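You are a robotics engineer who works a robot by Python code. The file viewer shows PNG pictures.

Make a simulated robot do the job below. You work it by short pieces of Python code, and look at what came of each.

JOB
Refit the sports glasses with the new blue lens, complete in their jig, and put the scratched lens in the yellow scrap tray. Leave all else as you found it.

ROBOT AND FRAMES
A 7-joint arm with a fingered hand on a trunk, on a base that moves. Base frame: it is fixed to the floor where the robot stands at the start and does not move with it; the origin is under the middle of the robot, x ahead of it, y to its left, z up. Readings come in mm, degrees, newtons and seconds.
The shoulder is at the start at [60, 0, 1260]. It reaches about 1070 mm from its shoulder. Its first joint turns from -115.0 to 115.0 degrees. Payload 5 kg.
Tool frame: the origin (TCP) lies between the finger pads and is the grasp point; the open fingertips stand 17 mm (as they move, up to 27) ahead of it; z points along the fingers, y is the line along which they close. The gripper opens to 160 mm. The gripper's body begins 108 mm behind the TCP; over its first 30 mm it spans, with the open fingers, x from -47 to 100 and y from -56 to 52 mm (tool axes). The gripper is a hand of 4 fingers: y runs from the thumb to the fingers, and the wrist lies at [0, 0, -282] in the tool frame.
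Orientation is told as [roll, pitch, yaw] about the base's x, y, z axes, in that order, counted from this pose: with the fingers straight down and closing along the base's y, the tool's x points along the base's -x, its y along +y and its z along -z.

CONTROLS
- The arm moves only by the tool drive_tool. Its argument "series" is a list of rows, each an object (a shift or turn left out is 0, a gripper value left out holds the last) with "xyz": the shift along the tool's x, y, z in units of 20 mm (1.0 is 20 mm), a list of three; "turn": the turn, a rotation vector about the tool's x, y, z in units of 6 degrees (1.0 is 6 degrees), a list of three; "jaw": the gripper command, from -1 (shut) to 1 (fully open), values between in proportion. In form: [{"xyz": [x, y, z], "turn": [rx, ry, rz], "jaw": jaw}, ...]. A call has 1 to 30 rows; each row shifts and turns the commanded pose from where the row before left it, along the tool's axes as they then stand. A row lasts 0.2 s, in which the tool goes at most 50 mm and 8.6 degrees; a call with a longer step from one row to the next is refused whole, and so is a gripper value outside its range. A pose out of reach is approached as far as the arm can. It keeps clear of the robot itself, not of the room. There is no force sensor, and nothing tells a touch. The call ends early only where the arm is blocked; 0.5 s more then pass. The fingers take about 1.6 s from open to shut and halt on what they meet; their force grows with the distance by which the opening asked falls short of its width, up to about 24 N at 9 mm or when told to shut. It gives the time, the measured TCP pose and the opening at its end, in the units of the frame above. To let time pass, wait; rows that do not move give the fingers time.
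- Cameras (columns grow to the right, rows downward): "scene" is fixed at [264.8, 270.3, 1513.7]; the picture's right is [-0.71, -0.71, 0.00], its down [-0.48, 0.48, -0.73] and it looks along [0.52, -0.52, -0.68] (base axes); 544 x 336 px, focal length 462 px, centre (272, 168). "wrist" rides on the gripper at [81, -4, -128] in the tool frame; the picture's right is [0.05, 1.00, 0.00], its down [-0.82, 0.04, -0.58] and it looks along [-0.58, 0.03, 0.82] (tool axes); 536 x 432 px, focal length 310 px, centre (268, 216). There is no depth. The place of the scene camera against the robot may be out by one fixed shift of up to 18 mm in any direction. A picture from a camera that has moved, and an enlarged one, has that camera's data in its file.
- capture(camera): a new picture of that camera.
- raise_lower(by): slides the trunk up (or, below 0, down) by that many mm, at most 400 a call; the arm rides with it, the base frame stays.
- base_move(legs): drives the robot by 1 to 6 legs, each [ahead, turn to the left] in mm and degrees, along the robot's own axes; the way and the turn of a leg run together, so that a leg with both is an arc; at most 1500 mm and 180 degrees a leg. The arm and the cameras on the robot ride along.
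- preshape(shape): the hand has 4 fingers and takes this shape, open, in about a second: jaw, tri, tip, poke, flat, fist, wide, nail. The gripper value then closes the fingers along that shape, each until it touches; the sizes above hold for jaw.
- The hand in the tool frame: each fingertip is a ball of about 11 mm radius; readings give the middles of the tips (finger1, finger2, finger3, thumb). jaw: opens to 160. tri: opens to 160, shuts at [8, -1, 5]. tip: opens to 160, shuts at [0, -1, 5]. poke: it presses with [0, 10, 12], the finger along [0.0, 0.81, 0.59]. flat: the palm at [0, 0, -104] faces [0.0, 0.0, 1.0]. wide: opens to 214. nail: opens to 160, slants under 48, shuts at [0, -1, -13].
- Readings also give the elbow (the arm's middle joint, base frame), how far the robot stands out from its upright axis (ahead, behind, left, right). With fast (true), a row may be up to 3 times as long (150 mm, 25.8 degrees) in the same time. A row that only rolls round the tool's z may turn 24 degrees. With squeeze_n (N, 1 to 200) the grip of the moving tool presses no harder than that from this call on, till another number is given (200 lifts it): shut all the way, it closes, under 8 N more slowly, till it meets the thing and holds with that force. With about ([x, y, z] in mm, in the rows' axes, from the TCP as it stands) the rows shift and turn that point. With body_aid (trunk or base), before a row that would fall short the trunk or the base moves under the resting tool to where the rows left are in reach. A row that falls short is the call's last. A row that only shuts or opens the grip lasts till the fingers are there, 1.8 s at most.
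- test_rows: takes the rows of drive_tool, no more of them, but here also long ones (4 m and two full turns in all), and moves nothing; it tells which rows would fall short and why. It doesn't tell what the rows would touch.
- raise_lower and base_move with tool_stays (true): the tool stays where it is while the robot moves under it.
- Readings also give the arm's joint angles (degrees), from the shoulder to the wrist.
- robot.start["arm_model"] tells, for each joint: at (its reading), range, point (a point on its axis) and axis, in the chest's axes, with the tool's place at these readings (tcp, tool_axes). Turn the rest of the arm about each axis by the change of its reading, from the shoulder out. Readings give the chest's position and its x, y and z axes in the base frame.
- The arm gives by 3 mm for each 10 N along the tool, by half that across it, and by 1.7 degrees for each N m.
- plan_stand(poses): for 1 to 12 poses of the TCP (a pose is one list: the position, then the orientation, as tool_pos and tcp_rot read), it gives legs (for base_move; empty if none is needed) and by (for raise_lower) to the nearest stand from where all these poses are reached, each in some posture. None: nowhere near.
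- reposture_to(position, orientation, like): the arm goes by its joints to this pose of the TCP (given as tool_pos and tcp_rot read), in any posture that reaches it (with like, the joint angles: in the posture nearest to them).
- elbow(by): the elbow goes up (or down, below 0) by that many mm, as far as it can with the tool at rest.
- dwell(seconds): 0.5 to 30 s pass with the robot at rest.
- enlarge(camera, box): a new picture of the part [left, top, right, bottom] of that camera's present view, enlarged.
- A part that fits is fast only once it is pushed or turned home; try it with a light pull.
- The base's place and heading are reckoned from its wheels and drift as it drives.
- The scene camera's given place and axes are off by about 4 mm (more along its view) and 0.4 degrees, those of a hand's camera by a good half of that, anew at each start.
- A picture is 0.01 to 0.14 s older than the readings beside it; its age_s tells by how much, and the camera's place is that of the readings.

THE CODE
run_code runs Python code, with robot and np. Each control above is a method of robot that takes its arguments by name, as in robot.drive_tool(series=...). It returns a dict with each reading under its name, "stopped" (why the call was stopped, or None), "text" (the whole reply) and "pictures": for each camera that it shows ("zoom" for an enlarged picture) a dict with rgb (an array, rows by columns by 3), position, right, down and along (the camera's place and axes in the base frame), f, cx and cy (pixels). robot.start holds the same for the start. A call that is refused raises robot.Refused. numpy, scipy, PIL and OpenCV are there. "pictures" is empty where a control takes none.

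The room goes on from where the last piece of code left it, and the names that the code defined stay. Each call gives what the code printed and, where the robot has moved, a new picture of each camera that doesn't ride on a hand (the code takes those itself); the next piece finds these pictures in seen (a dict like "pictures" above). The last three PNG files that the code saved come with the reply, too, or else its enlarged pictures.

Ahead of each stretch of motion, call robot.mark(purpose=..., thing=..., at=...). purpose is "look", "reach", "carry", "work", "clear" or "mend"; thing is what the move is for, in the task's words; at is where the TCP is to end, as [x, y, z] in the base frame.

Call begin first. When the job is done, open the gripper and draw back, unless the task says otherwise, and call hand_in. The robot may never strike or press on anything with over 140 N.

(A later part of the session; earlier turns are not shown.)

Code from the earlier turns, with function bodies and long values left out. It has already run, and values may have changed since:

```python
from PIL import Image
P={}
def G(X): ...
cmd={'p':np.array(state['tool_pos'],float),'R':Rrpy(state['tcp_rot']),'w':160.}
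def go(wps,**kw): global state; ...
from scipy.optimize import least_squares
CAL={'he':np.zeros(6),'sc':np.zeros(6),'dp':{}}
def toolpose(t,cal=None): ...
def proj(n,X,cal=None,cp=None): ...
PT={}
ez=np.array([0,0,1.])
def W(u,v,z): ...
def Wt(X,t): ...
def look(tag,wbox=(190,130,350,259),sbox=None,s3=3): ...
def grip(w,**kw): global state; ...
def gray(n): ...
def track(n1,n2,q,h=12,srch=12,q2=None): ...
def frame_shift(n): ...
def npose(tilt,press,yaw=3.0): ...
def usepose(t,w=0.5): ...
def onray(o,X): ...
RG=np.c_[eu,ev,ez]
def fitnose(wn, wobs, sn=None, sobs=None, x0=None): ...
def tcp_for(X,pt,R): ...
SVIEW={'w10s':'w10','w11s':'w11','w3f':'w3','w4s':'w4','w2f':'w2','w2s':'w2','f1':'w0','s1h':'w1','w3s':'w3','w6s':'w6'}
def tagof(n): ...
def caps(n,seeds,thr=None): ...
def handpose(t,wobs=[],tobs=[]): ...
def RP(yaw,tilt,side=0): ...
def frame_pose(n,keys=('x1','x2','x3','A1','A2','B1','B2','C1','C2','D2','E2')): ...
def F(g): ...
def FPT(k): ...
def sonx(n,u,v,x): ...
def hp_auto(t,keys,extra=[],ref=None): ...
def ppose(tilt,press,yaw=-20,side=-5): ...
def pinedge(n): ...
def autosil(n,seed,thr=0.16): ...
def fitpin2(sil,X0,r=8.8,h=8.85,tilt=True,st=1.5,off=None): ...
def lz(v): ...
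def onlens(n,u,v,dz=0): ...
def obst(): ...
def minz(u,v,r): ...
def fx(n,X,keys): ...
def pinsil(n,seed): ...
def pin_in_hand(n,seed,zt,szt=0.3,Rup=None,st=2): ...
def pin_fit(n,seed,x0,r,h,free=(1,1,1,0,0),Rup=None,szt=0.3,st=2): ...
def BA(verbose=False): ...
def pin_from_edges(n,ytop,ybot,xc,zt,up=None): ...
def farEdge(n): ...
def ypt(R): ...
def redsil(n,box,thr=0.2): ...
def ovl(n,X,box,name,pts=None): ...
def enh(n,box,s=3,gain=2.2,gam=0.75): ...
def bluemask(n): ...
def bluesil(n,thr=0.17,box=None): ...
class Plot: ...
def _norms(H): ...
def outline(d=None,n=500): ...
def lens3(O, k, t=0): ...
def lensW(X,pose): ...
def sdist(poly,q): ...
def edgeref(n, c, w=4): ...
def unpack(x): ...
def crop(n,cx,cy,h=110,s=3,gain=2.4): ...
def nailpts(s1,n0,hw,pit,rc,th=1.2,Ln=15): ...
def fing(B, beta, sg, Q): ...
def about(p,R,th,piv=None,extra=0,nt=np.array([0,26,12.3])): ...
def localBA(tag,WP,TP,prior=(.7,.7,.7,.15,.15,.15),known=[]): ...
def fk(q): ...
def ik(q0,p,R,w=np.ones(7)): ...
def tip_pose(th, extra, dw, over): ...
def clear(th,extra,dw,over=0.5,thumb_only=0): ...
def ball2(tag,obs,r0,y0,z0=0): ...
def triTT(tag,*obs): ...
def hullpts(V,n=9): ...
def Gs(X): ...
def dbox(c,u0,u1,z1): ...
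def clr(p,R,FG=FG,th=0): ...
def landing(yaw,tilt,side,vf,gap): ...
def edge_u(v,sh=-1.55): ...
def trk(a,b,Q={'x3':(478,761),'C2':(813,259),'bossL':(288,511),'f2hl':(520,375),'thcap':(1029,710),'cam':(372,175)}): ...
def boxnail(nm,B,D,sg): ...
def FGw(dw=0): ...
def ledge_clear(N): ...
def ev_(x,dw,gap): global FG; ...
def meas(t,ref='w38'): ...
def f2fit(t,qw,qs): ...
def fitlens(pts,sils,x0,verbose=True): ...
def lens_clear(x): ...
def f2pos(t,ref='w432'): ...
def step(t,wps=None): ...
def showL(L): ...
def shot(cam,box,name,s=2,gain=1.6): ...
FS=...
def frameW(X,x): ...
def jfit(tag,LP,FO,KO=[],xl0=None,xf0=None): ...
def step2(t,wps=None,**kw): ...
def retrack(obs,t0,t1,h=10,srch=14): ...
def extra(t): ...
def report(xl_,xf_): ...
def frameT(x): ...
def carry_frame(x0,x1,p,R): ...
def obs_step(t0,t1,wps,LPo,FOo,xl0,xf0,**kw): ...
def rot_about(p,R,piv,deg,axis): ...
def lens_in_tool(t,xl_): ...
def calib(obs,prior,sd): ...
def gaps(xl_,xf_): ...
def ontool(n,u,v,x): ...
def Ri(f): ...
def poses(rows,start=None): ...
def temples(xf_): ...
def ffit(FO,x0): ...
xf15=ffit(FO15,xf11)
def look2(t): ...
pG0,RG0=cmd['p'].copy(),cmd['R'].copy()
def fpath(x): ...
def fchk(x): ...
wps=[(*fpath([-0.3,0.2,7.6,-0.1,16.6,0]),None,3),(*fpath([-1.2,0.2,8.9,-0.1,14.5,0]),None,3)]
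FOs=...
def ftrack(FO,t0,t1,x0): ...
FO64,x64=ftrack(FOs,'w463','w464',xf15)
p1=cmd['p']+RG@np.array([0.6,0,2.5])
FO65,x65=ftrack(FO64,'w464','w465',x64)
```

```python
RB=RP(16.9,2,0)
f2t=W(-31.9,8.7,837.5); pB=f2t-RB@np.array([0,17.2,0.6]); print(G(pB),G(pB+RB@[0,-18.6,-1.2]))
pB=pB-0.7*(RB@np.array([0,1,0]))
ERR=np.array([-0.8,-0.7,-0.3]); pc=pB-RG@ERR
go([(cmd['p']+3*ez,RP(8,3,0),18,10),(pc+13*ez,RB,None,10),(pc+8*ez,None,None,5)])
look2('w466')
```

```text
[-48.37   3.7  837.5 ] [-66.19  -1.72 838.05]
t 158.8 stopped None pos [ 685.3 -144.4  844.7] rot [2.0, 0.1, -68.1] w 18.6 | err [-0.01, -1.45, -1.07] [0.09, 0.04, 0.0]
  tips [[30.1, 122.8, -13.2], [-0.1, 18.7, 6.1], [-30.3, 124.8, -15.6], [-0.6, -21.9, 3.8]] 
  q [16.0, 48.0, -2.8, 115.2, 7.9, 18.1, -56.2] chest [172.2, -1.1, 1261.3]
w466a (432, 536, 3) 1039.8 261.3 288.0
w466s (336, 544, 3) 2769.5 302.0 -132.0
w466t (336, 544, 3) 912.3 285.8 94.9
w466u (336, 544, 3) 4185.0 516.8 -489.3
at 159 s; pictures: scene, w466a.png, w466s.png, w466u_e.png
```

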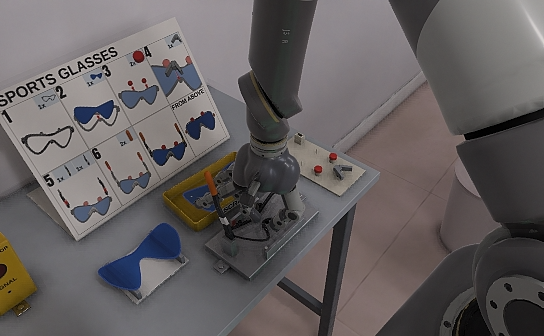

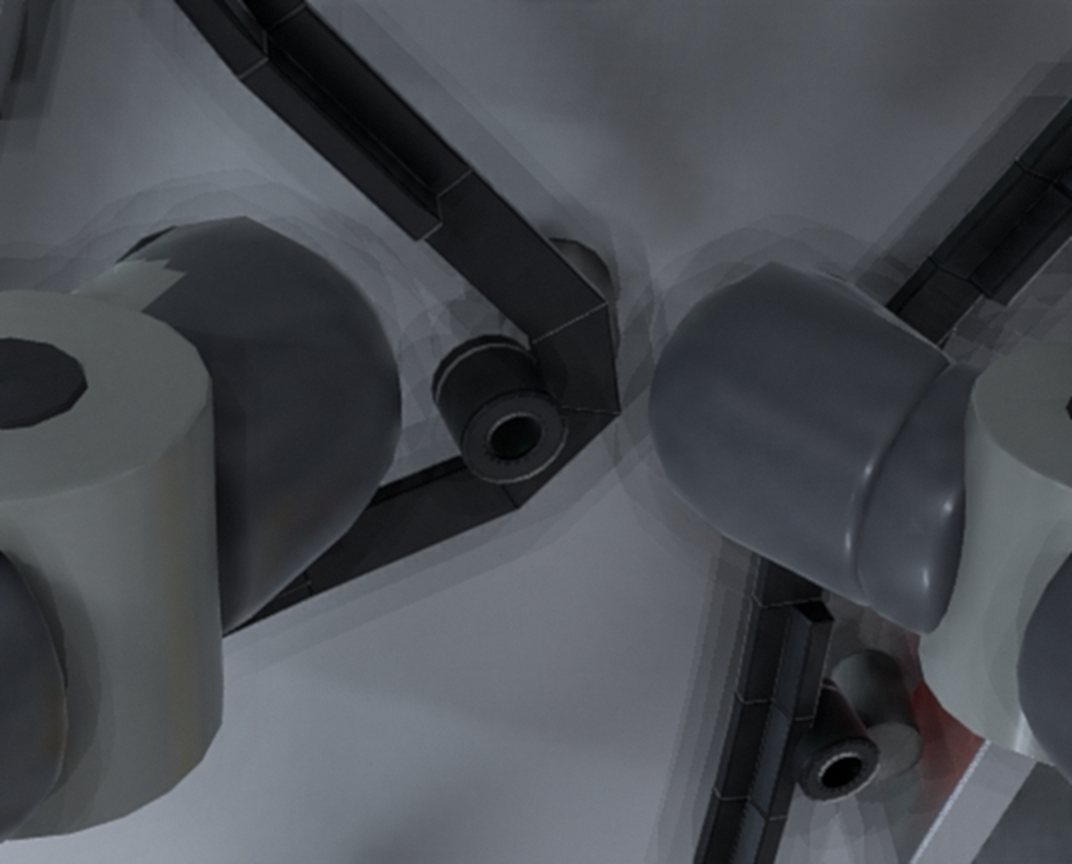

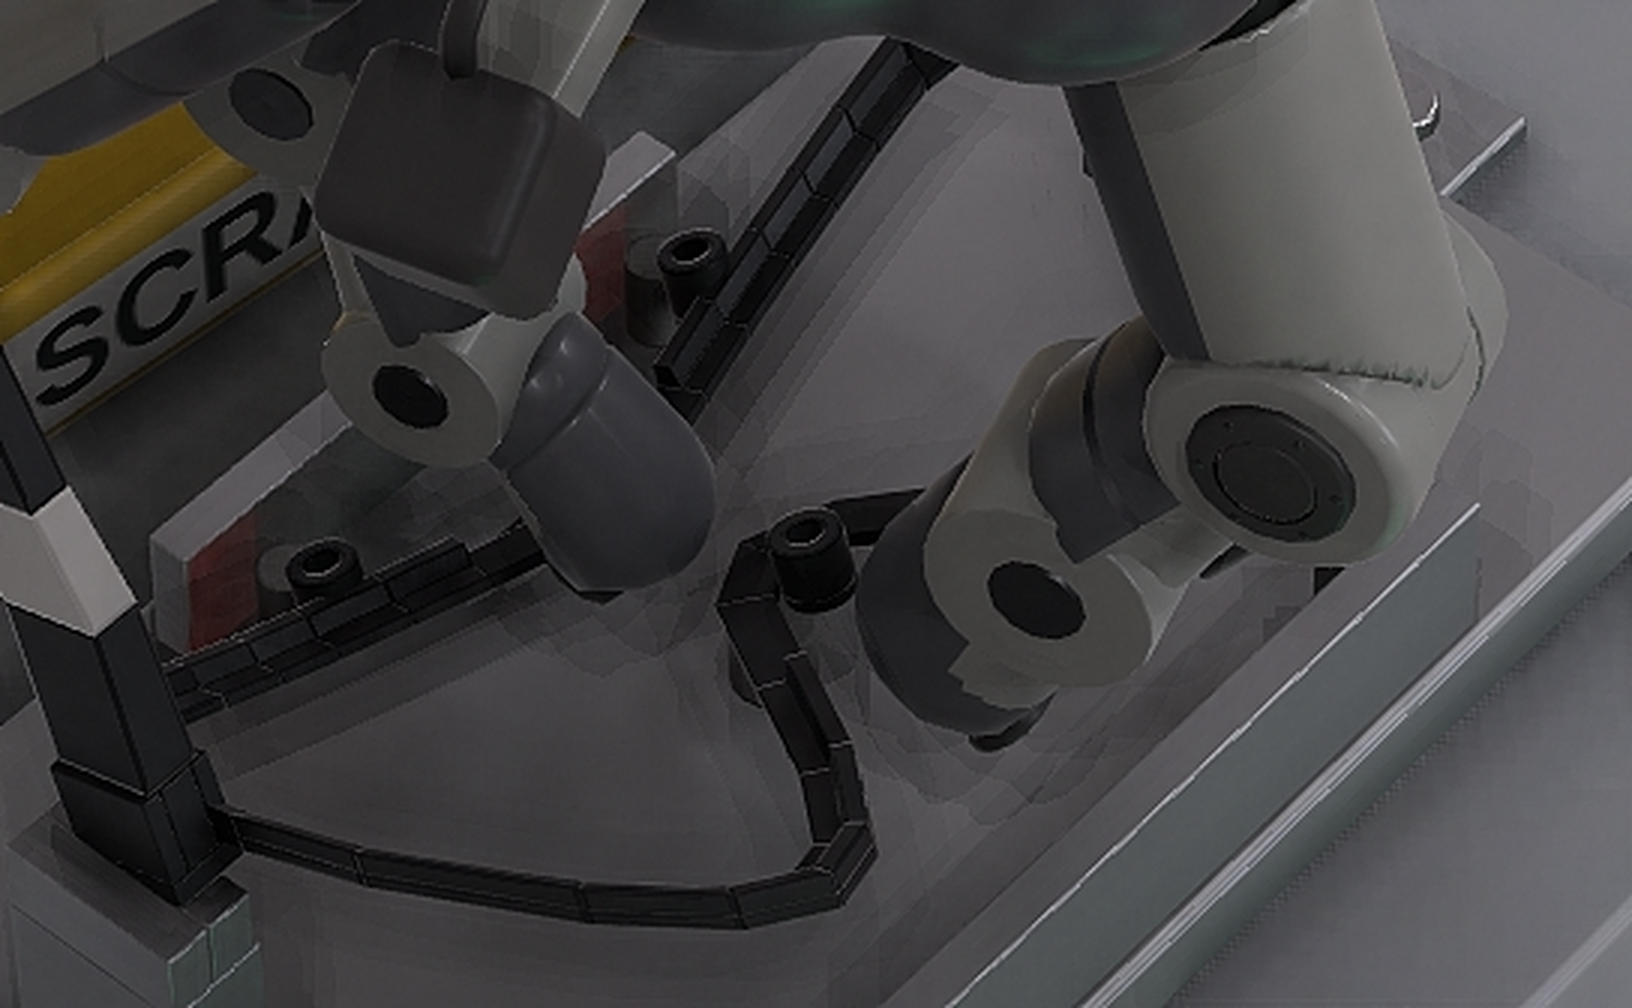

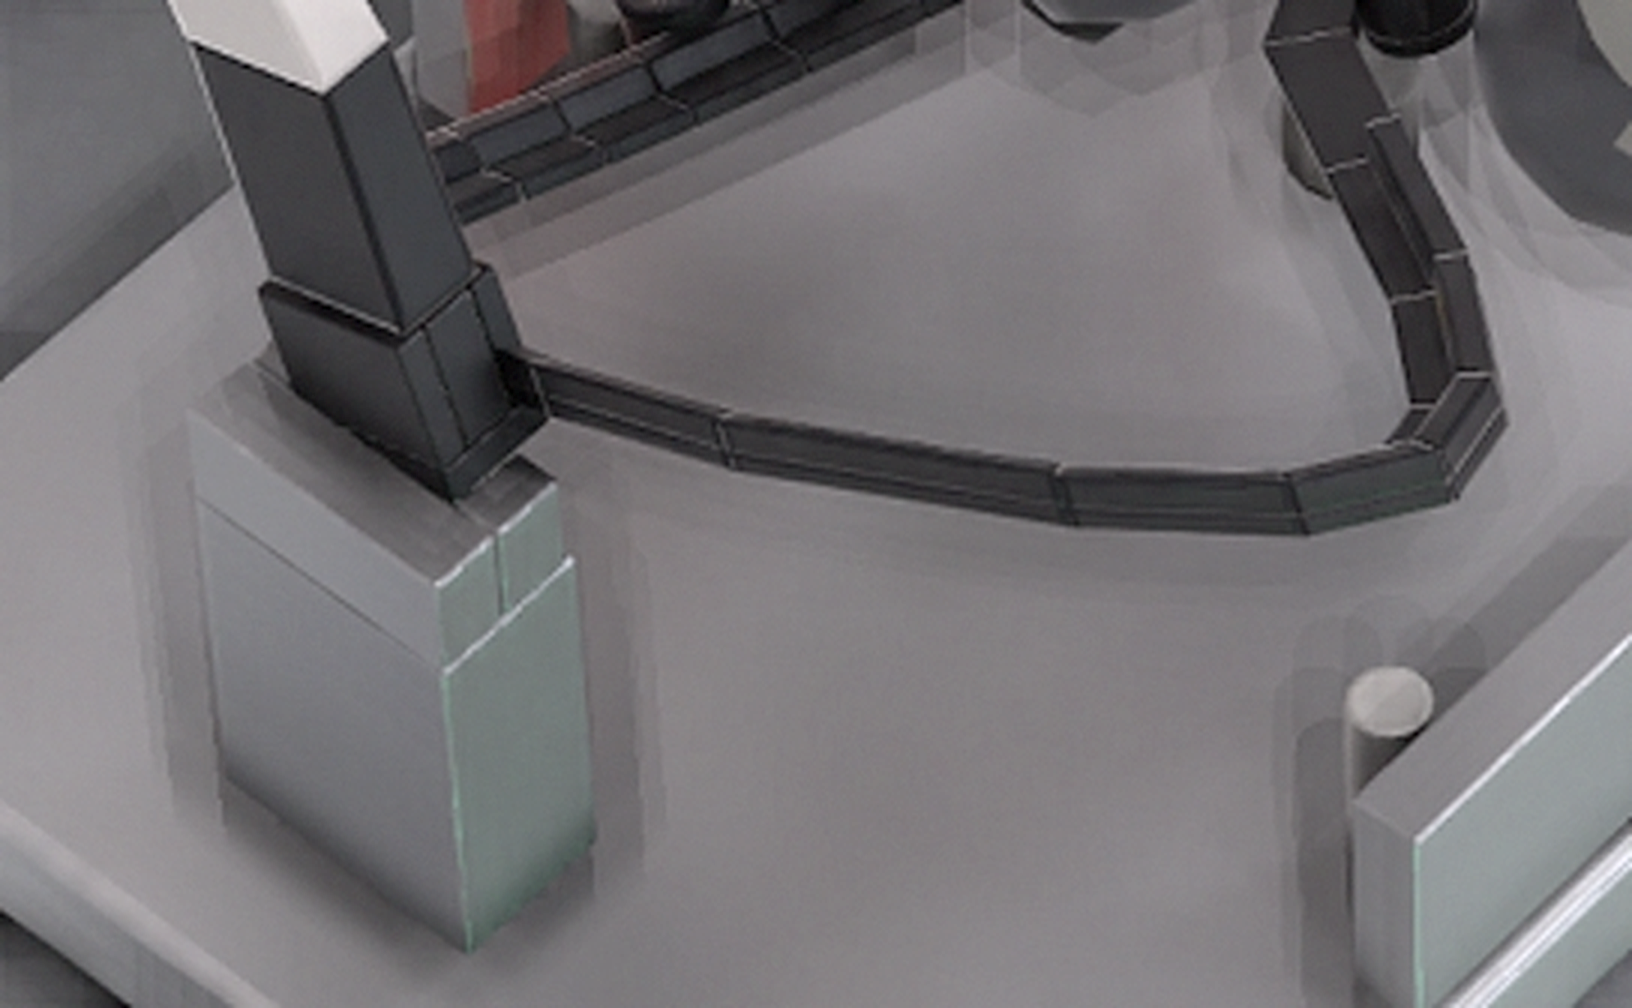

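```python
WP={'nb':[('w466a',514,436),('w466s',806,531)],'vx0':[('w466a',620,411),('w466s',741,541)],'vx1':[('w466a',607,304),('w466s',718,602)],'rimend':[('w466a',418,239),('w466s',808,653)],'pr':[('w466a',840,770),('w466s',693,248)]}
o=localBA('w466',WP,{},prior=(1.5,1.5,1.5,.2,.2,.2),known=[('nb',0,-48.44,.2),('nb',1,0.32,.2),('nb',2,844.15,.2)])
b1=ball2('w466',{'w466a':[(649,405),(680,315),(680,490),(735,275)],'w466s':[(715,505),(700,555),(650,588),(600,585)]},11,20)
b2=ball2('w466',{'w466a':[(401,410),(370,300),(310,245),(375,500)],'w466s':[(857,610),(880,680),(940,725)]},13,-22)
print('f2',G(Wt(b1[:3],'w466')),'th',G(Wt(b2[:3],'w466')),'target tcp',G(pB))
print('boss bottom front',G(frameW([-48.4,0,825.5],xf15)))
```

```text
w466 hand [-49.24   3.3  845.47] cmd [-48.24   4.19 845.77] ypt [16.9  2.   0. ] d [-0.92 -0.25  0.23 -0.02 -0.03  0.  ]
  nb [-48.44   0.27 844.18] [0.6, 0.5]
  vx0 [-39.25   0.28 835.75] [0.3, 0.4]
  vx1 [-44.19   9.77 837.83] [0.3, 0.4]
  rimend [-60.51  14.1  845.81] [0.3, 0.5]
  pr [ -5.64 -30.13 833.58] [0.4, 0.4]
ball [ 0.08 20.    1.95 10.31] res [-0.1  0.1 -0.2  0.1 -0.2  0.3  0.1 -0.5 -0.5  0. ]
ball [ -0.07 -21.65  -0.66  13.14] res [-0.1 -0.  -0.1  0.1  0.   0.1  0.1  0.1 -0. ]
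f2 [-30.07   9.22 844.22] th [-69.94  -3.06 845.36] target tcp [-49.04   3.49 837.47]
boss bottom front [-55.18   0.17 837.29]
at 159 s; pictures: none, as the robot has not moved
```

```python
p1=cmd['p']+RG@np.array([0.0,0.2,-7.8])
go([(p1+3*ez,None,None,5),(p1,None,None,3)])
grip(0,squeeze_n=7)
look2('w467')
FO67,x67=ftrack(FO65,'w465','w467',x65)
```

```text
t 159.4 stopped None pos [ 683.  -142.3  836.8] rot [2.0, 0.1, -68.1] w 18.7 | err [-2.29, 0.45, -1.17] [0.09, 0.04, 0.0]
  tips [[30.1, 122.8, -13.2], [-0.1, 18.7, 6.1], [-30.3, 124.8, -15.6], [-0.6, -21.9, 3.8]] 
  q [16.2, 49.0, -2.6, 114.9, 8.2, 17.4, -56.0] chest [172.2, -1.1, 1261.3]
t 160.3 stopped None pos [ 683.2 -142.1  836.5] rot [2.0, 0.1, -68.1] w 10.7 | err [-2.09, 0.65, -1.47] [0.09, 0.04, 0.0]
  tips [[29.9, 117.4, -7.4], [0.1, 14.9, 6.4], [-30.0, 120.1, -9.8], [-0.2, -17.6, 4.1]] 
  q [16.2, 49.0, -2.6, 114.9, 8.2, 17.3, -56.0] chest [172.4, -1.0, 1261.3]
w467a (432, 536, 3) 1039.8 261.3 288.0
w467s (336, 544, 3) 2769.5 302.0 -132.0
w467t (336, 544, 3) 912.3 285.8 94.9
w467u (336, 544, 3) 4185.0 516.8 -489.3
frame [ 0.27  0.04  5.61 -0.08 18.63  0.18] [-0. -0. -1. -2. -1.  0.  2.  0.  0.  0.  0. -0.  1.]
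at 160 s; pictures: scene, w467a.png, w467s.png, w467u_e.png
```

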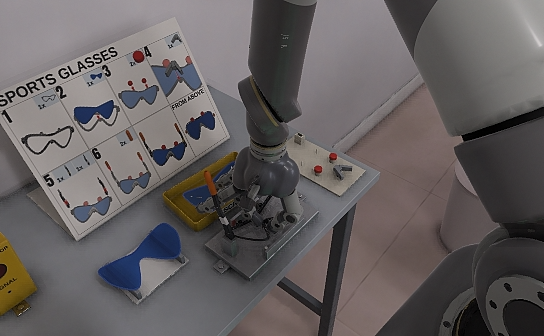

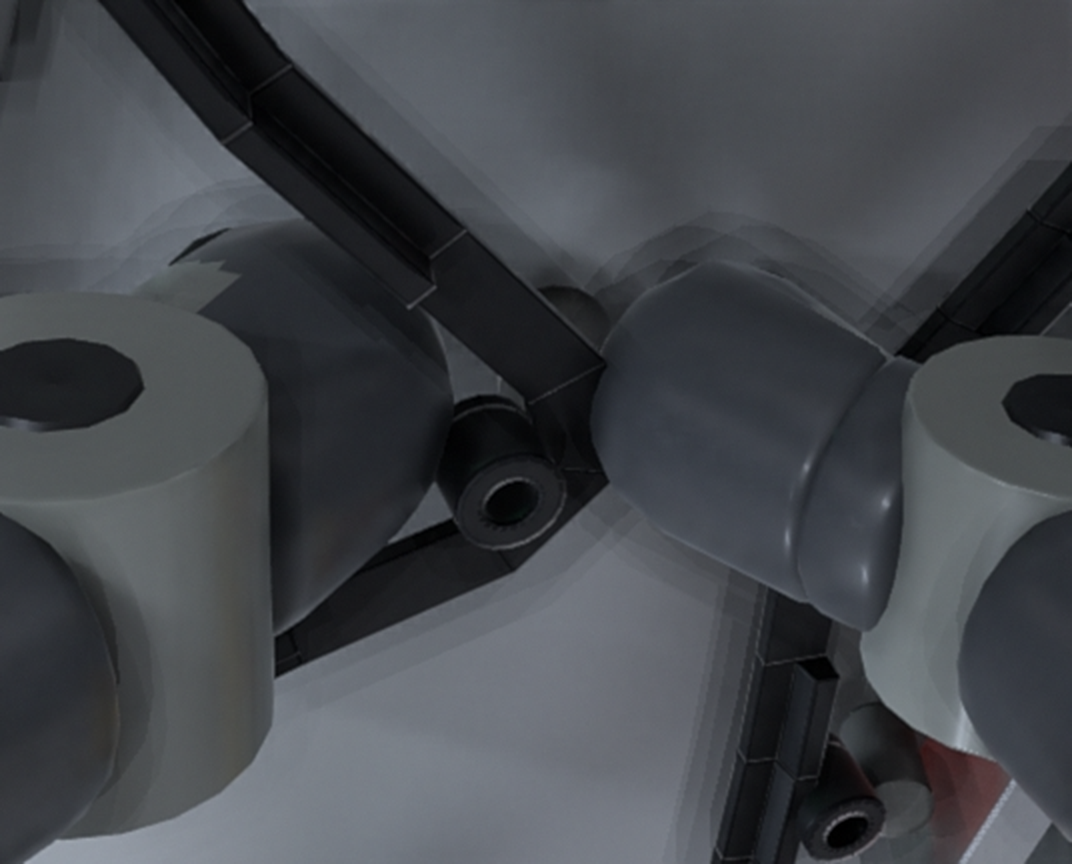

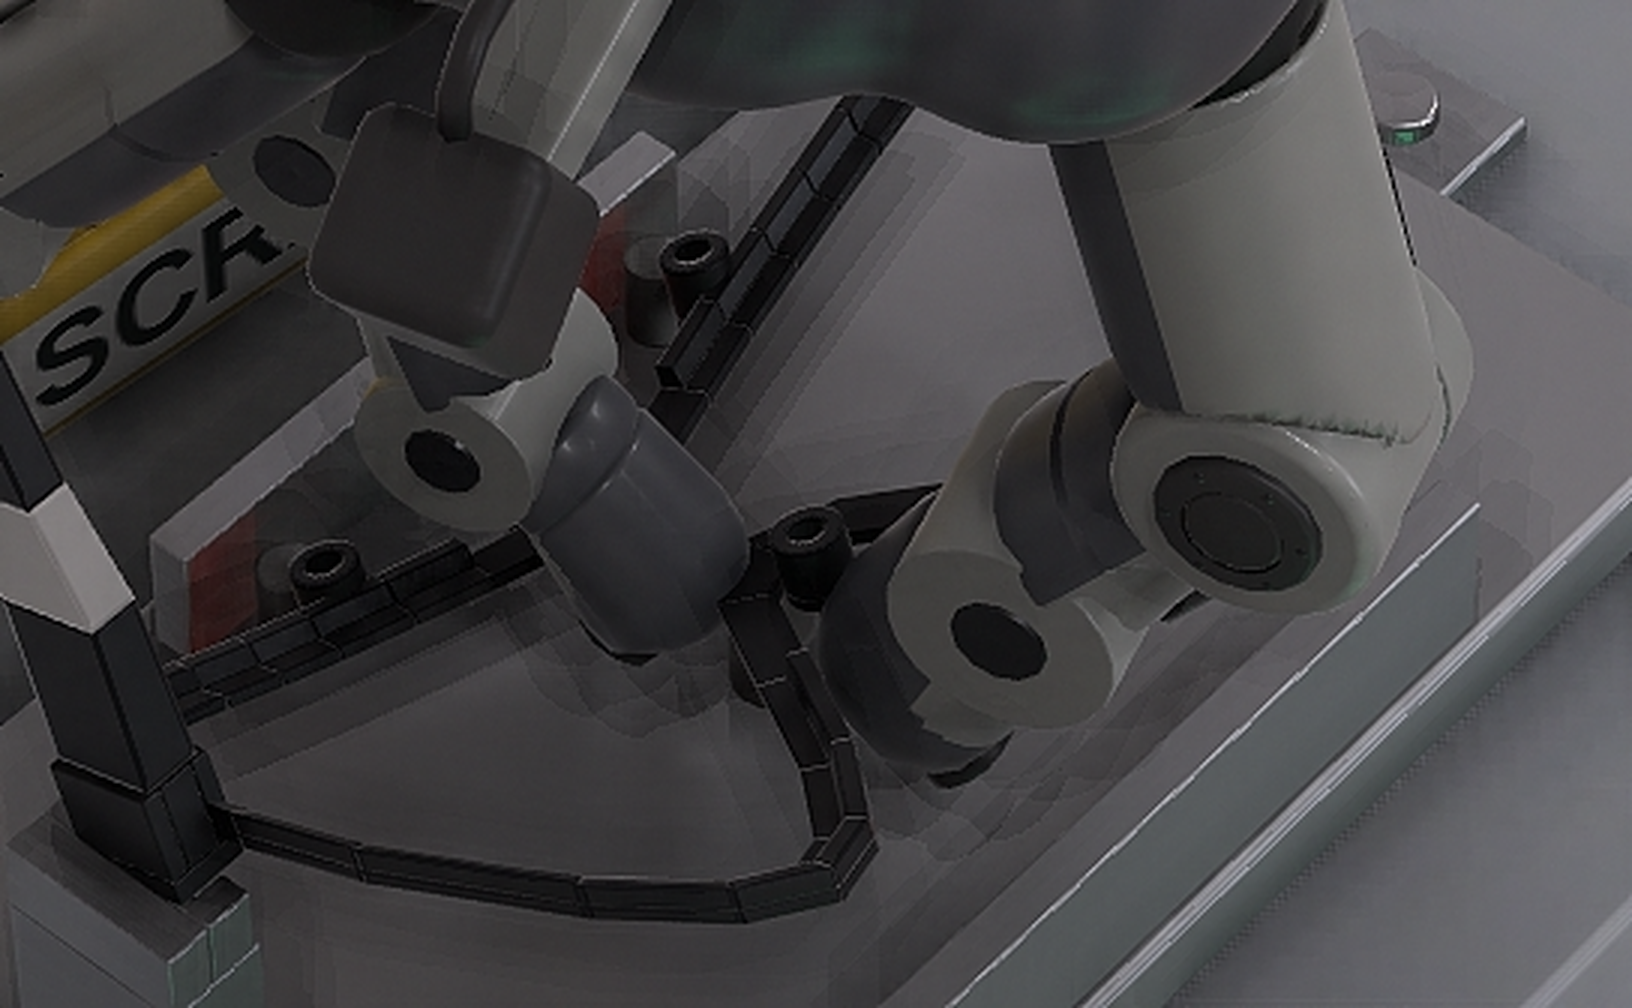

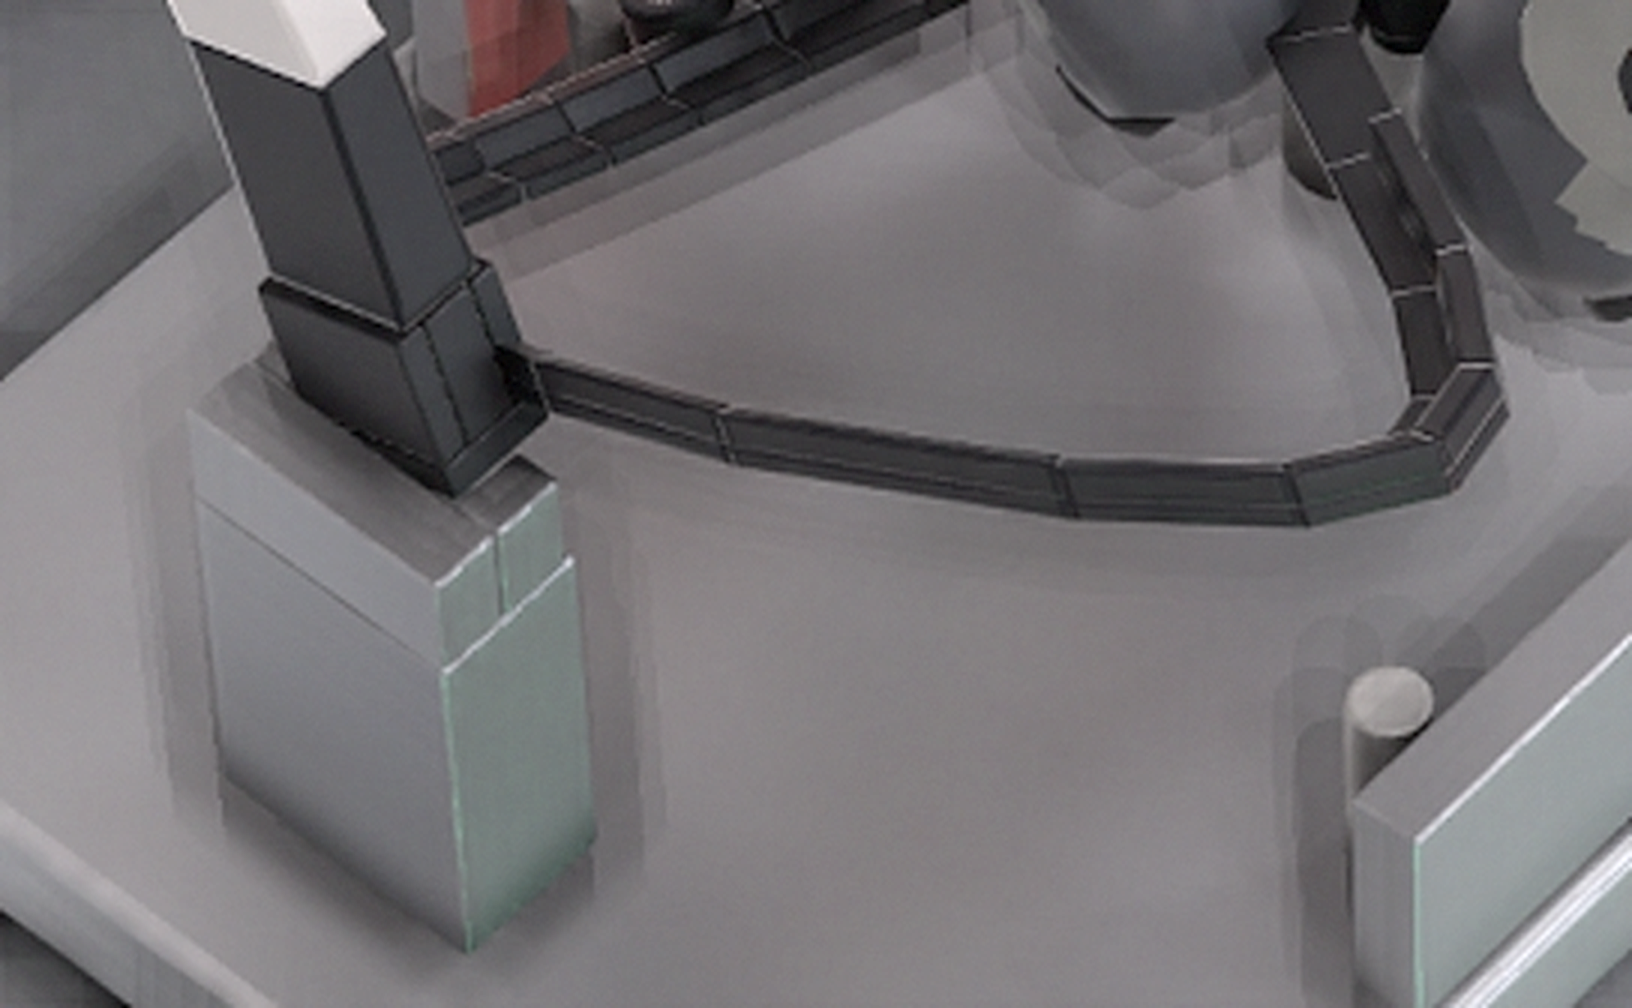

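```python
pG0,RG0=cmd['p'].copy(),cmd['R'].copy()
def fpath(x,x0=None): return carry_frame(x67 if x0 is None else x0,np.array(x,float),pG0,RG0)
xs=x67+np.array([0.3,0,3.4,0,-1.2,0]); fchk(x67); fchk(xs)
go([(*fpath(xs),None,1.2)]); look2('w468')
FO68,x68=ftrack(FO67,'w467','w468',x67)
```

```text
[ 0.27  0.04  5.61 -0.08 18.63  0.18] [-48.24   4.39 837.97] [16.9  2.   0. ] pin edge [ -4.95  30.1  824.03] hinge f [0.96 0.02 7.36] b [0.33 0.06 3.53]
[ 0.57  0.04  9.01 -0.08 17.43  0.18] [-47.56   4.39 841.05] [16.9  3.1 -0.3] pin edge [ -3.99  30.11 828.01] hinge f [ 1.18  0.02 10.65] b [0.63 0.06 7.06]
t 161.4 stopped None pos [ 683.6 -142.4  839. ] rot [3.0, -0.5, -68.3] w 9.8 | err [-2.36, 0.29, -2.05] [-0.2, 0.08, -0.2]
  tips [[30.2, 100.0, 1.8], [0.1, 14.9, 6.4], [-30.5, 97.2, 3.1], [0.1, -16.7, 4.1]] 
  q [17.2, 48.4, -1.7, 115.9, 8.7, 15.6, -56.1] chest [172.3, -1.0, 1261.3]
w468a (432, 536, 3) 1039.8 261.3 288.0
w468s (336, 544, 3) 2769.5 302.0 -132.0
w468t (336, 544, 3) 912.3 285.8 94.9
w468u (336, 544, 3) 4185.0 516.8 -489.3
frame [ 0.59 -0.17  9.04  0.88 19.97 -0.07] [ -1.  -1.  -9. -21.  -1.   0.   2.   0.   0.   0.  -0.   3.  -0.]
at 161 s; pictures: scene, w468a.png, w468s.png, w468u_e.png
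```

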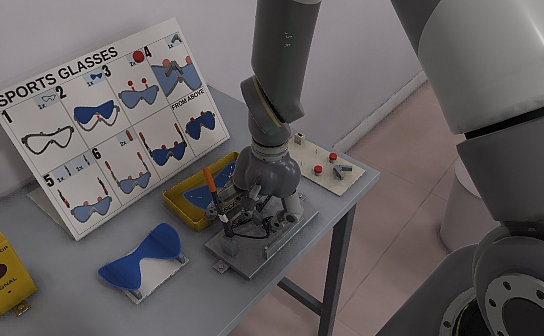

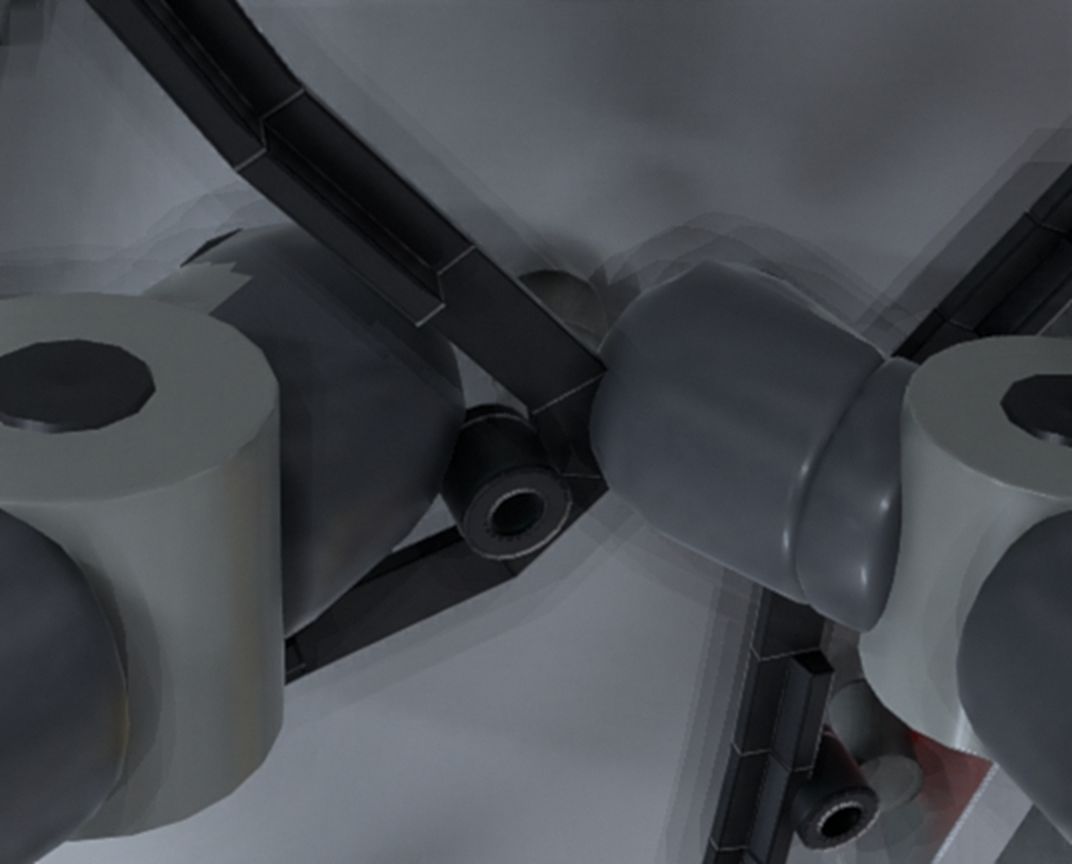

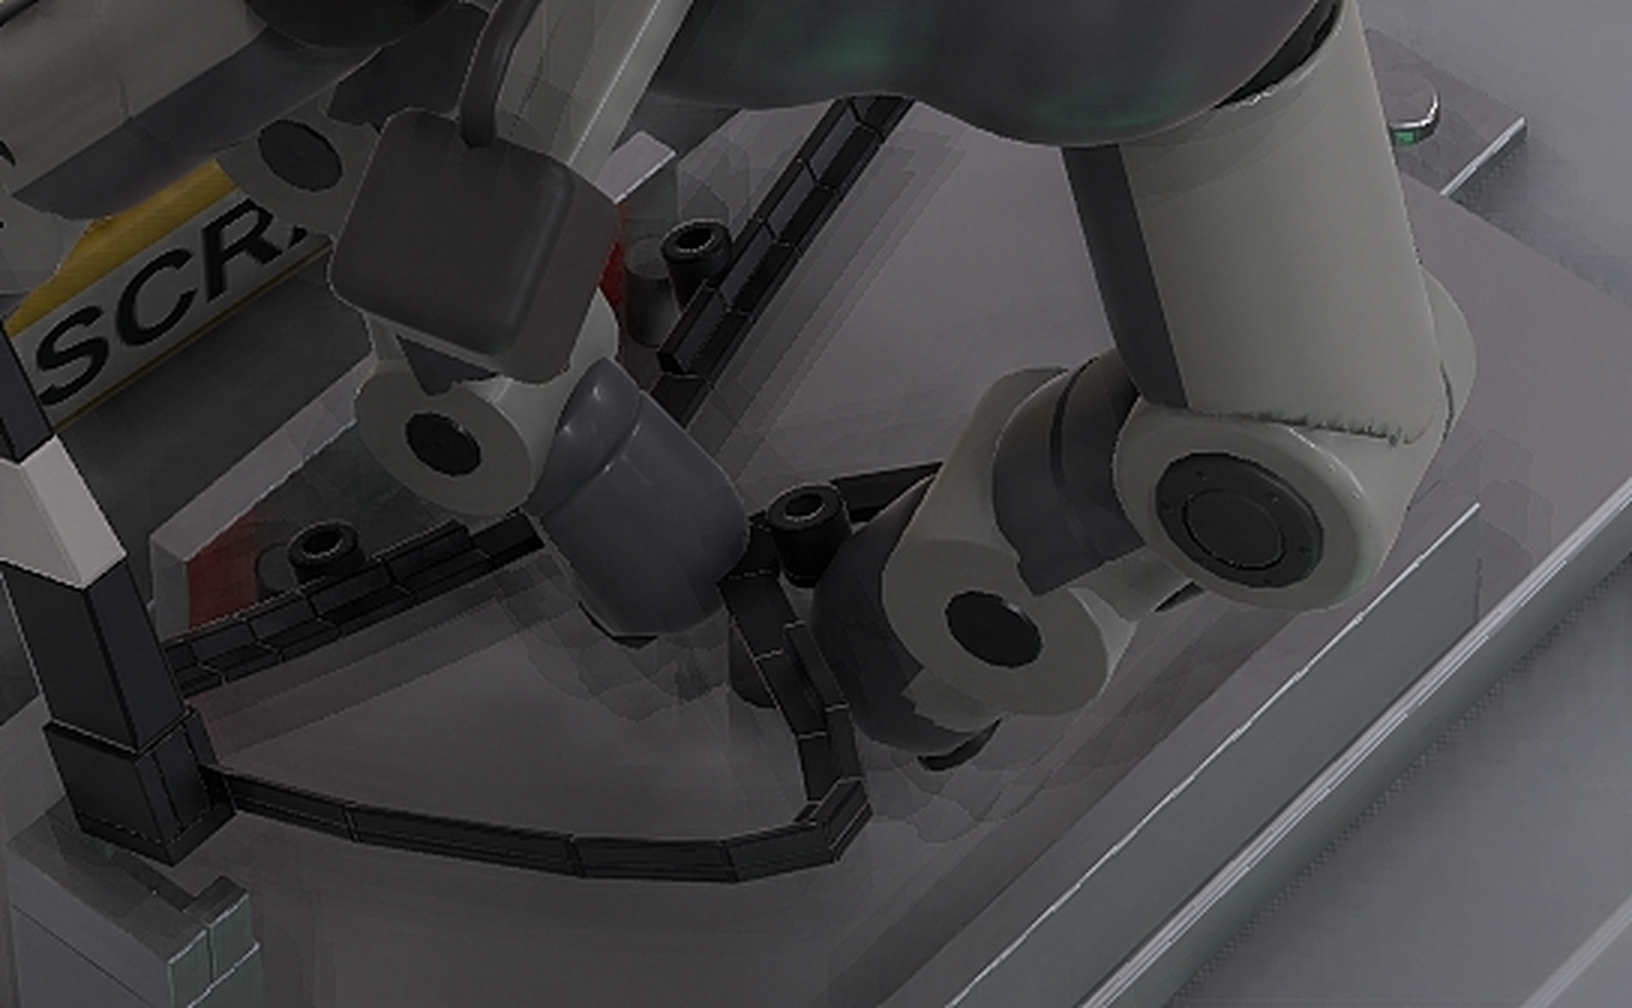

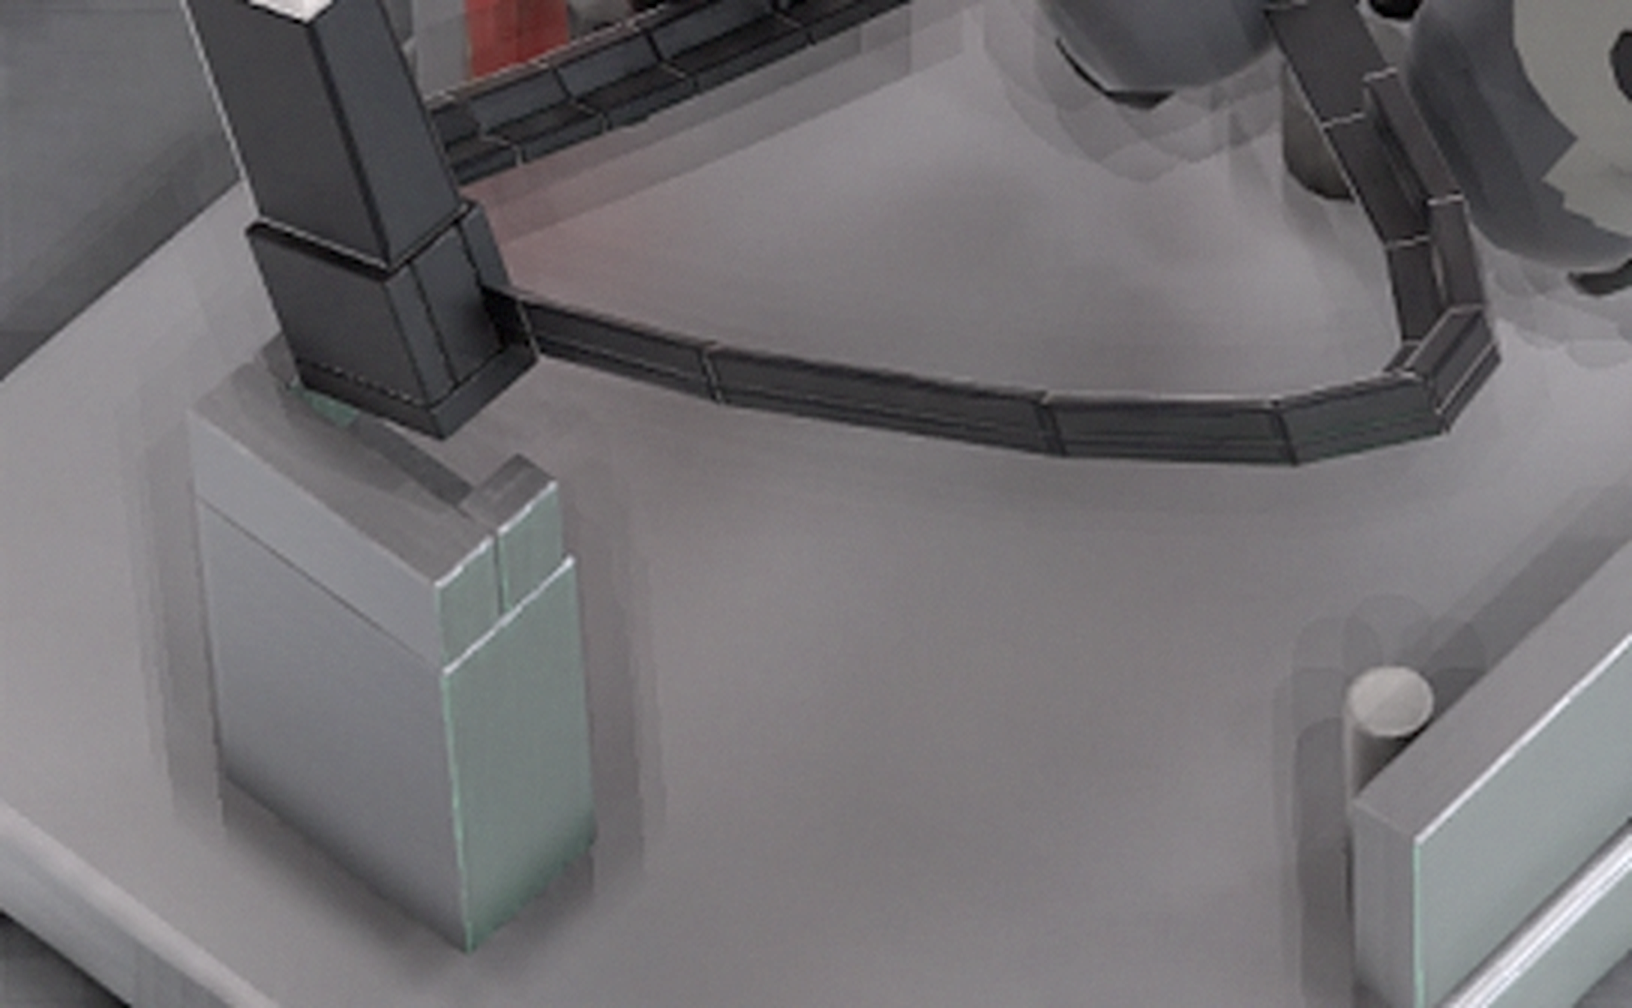

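```python
FS['nb']=np.array([-44.12,0.12,834.12])
def ffit2(tag,FO,x0,KO=[]):
    usepose(tag)
    def f(x):
        cal={'he':CAL['he'],'sc':CAL['sc'],'dp':dict(CAL['dp'],**{tag:x[:6]})}
        r=[(proj(n,frameW(FS[k],x[6:12]),cal)-(u,v))/(2 if k[0]!='t' else 4) for k,n,u,v in FO]
        r+=[(proj(n,PT[k],cal)-(u,v))/2 for k,n,u,v in KO]
        r.append((x[:6]-np.array([0,0,0,0,0,0]))/np.array([.8,.8,.8,.15,.15,.15])); return np.concatenate(r)
    s=least_squares(f,np.r_[np.zeros(6),x0],loss='soft_l1',f_scale=1.5); CAL['dp'][tag]=s.x[:6]
    C=np.sqrt(np.diag(np.linalg.pinv(s.jac.T@s.jac)))
    print('hand',G(toolpose(tag)[0]),'frame',s.x[6:],C[6:],np.round(s.fun[:-6]*2,0)); return s.x[6:]
def frep(x):
    print('pin edges',[G(frameW([3.5,s*30,829],x))[[0,2]] for s in (1,-1)],'hinge f',[(G(frameW([-39,s*80,852],x))-[-39,s*80,852]) for s in (1,-1)],'b',[(G(frameW([-27,s*80,852],x))-[-27,s*80,852])[[0,2]] for s in (1,-1)])
FO68=[o for o in FO68 if o[0]!='tl']+[('nb','w468s',804,505),('nb','w468a',516,511),('pr','w468s',696,240),('pr','w468a',840,818)]
x68=ffit2('w468',FO68,x68); frep(x68)
FO67b=[o for o in FO67]+[('nb','w467s',807,527),('nb','w467a',511,501),('pr','w467s',696,249),('pr','w467a',846,828)]
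frep(ffit2('w467',FO67b,x67))
print(proj('w468t',frameW(FS['tl'],x68)),proj('w468t',frameW(FS['tr'],x68)))
Image.open('w468t_e.png').copy().save('w468t_e.png')
```

```text
hand [-49.     4.22 840.42] frame [ 0.78 -0.31  8.65  0.93 20.1  -0.05] [0.62 0.64 1.   0.14 0.18 0.09] [-1.  1. -2. -1.  2.  0. -0. -0.  1.  2. -0. -0. -1. -1.  0.  0.]
pin edges [array([ -5.05, 826.86]), array([ -5.27, 825.92])] hinge f [array([ 2.12, -0.37, 11.85]), array([ 1.54, -0.35,  9.34])] b [array([1.39, 7.73]), array([0.81, 5.21])]
hand [-49.16   4.22 838.32] frame [ 0.14  0.07  5.84 -0.18 18.76  0.12] [0.6  0.62 0.98 0.14 0.17 0.1 ] [ 1. -0. -1. -1. -1. -1.  2.  0. -0. -0.  1.  2. -0. -1. -2.  0.  0.  1.]
pin edges [array([ -5.13, 824.13]), array([ -4.98, 824.3 ])] hinge f [array([0.9 , 0.07, 7.44]), array([1.3 , 0.07, 7.89])] b [array([0.26, 3.58]), array([0.67, 4.03])]
[464.79 287.65] [842.77  31.12]
at 161 s; pictures: w468t_e.png
```

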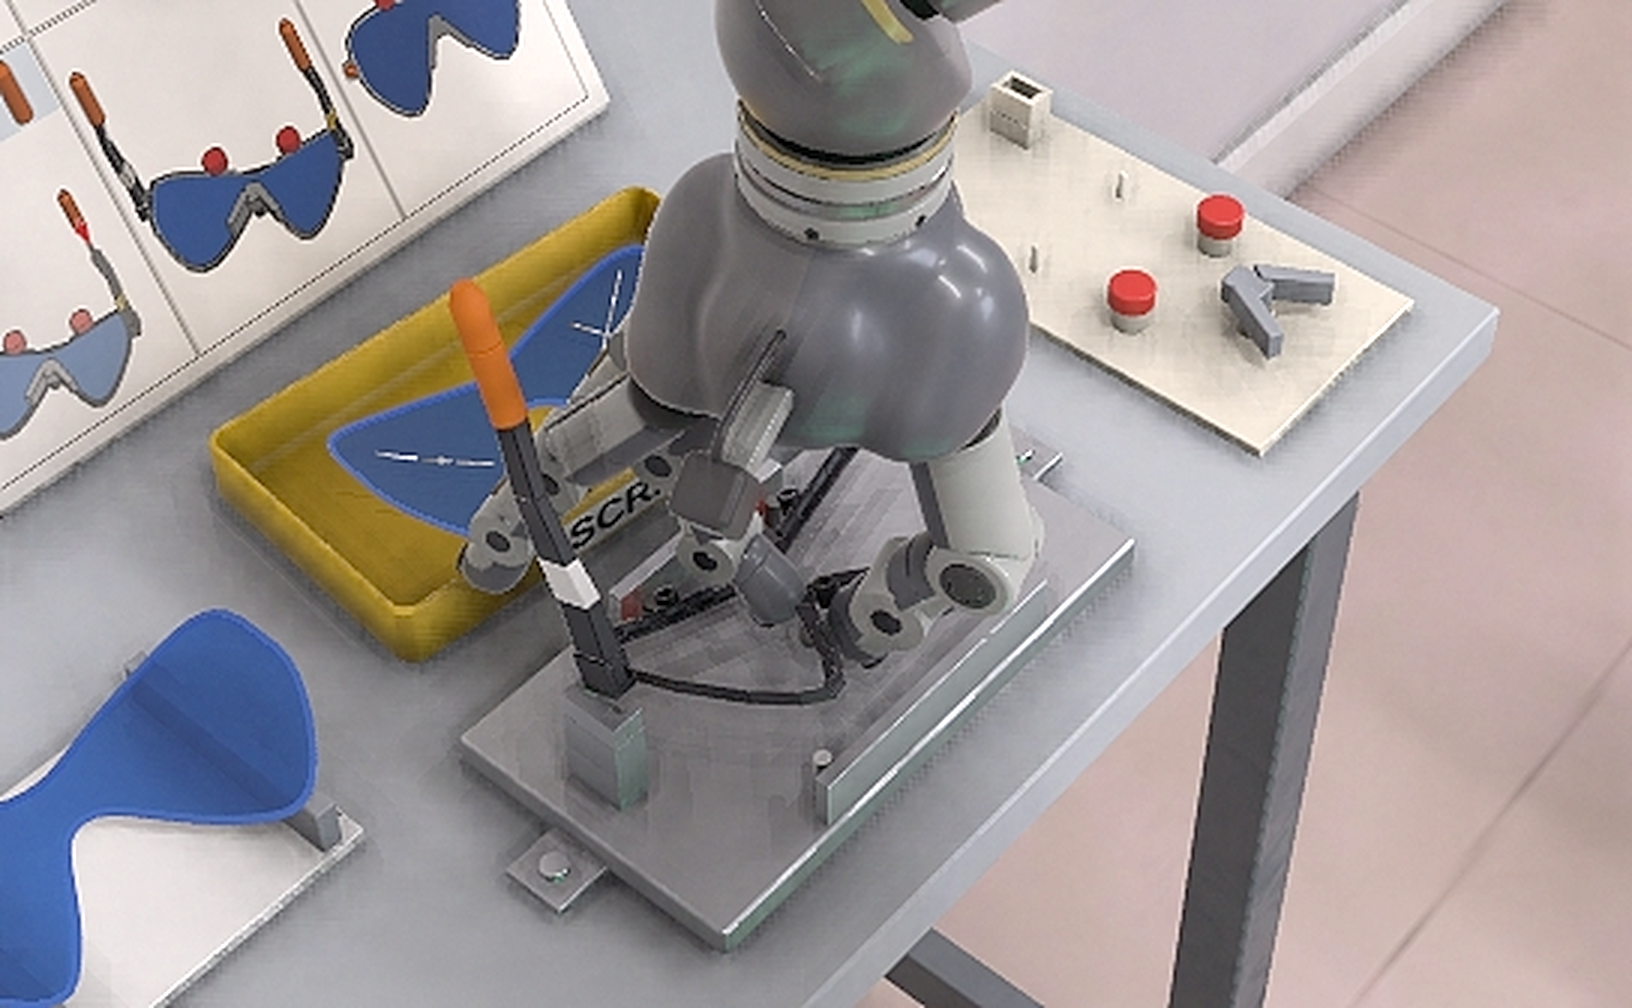

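```python
pG0,RG0=cmd['p'].copy(),cmd['R'].copy()
xa=np.array([-0.5,-0.1,9.6,0.4,17,0]); xb=np.array([-1.5,0,9.4,0,13.5,0])
frep(xa); frep(xb)
go([(*fpath(xa,x68),None,1.0),(*fpath(xb,x68),None,1.0)]); look2('w469')
def ftrack2(FO,t0,t1,x0,xpred):
    out=[]
    for k,n,u,v in FO:
        n1=n.replace(t0,t1); s=P[n]['s']
        q2=np.array([u,v])+proj(n1,frameW(FS[k],xpred))-proj(n,frameW(FS[k],x0))
        try: d,sc=track(n,n1,(u,v),h=10 if s==3 else 22,srch=16,q2=q2)
        except Exception as e: continue
        if sc>0.6 and 10<q2[0]<1620 and 10<q2[1]<1000: out.append((k,n1,q2[0]+d[0]*s,q2[1]+d[1]*s))
        else: print('lost',k,n,sc)
    x=ffit2(t1,out,xpred); frep(x); return out,x
FO68+=[('tl','w468t',465,288)]
FO69,x69=ftrack2(FO68,'w468','w469',x68,xb)
```

```text
pin edges [array([ -4.7 , 829.05]), array([ -4.77, 828.64])] hinge f [array([ 0.43, -0.12, 11.82]), array([ 0.26, -0.12, 10.72])] b [array([-0.1 ,  8.31]), array([-0.26,  7.21])]
pin edges [array([ -3.91, 830.46]), array([ -3.91, 830.46])] hinge f [array([-0.87,  0.  , 10.75]), array([-0.87,  0.  , 10.75])] b [array([-1.2 ,  7.94]), array([-1.2 ,  7.94])]
t 162.5 stopped None pos [ 684.2 -143.6  840.4] rot [8.9, -3.4, -68.0] w 6.6 | err [-1.61, -0.88, 0.32] [-0.36, 0.18, 0.11]
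  tips [[29.7, 95.6, 3.6], [0.4, 7.7, 4.5], [-29.4, 94.8, 4.9], [-0.4, -11.5, 2.0]] 
  q [23.7, 47.4, 4.2, 121.0, 11.4, 3.5, -56.4] chest [174.0, -0.6, 1262.0]
w469a (432, 536, 3) 1039.8 261.3 288.0
w469s (336, 544, 3) 2769.5 302.0 -132.0
w469t (336, 544, 3) 912.3 285.8 94.9
w469u (336, 544, 3) 4185.0 516.8 -489.3
lost pl w468s 0.6
lost r3 w468u 0.36
lost h2 w468u 0.46
lost nb w468s 0.51
lost nb w468a 0.31
lost pr w468s 0.31
lost pr w468a 0.4
hand [-48.56   4.01 840.24] frame [-17.12  13.22   3.5   10.21  28.91   3.06] [2.14 2.58 0.53 1.46 1.6  0.55] [ 0.  0. -0. -0.]
pin edges [array([-28.61, 823.55]), array([-28.18, 812.58])] hinge f [array([-15.96,  10.99,  20.71]), array([-14.83,  13.69,  -8.56])] b [array([-17.47,  15.  ]), array([-16.34, -14.27])]
at 163 s; pictures: scene, w469a.png, w469s.png, w469u_e.png
```

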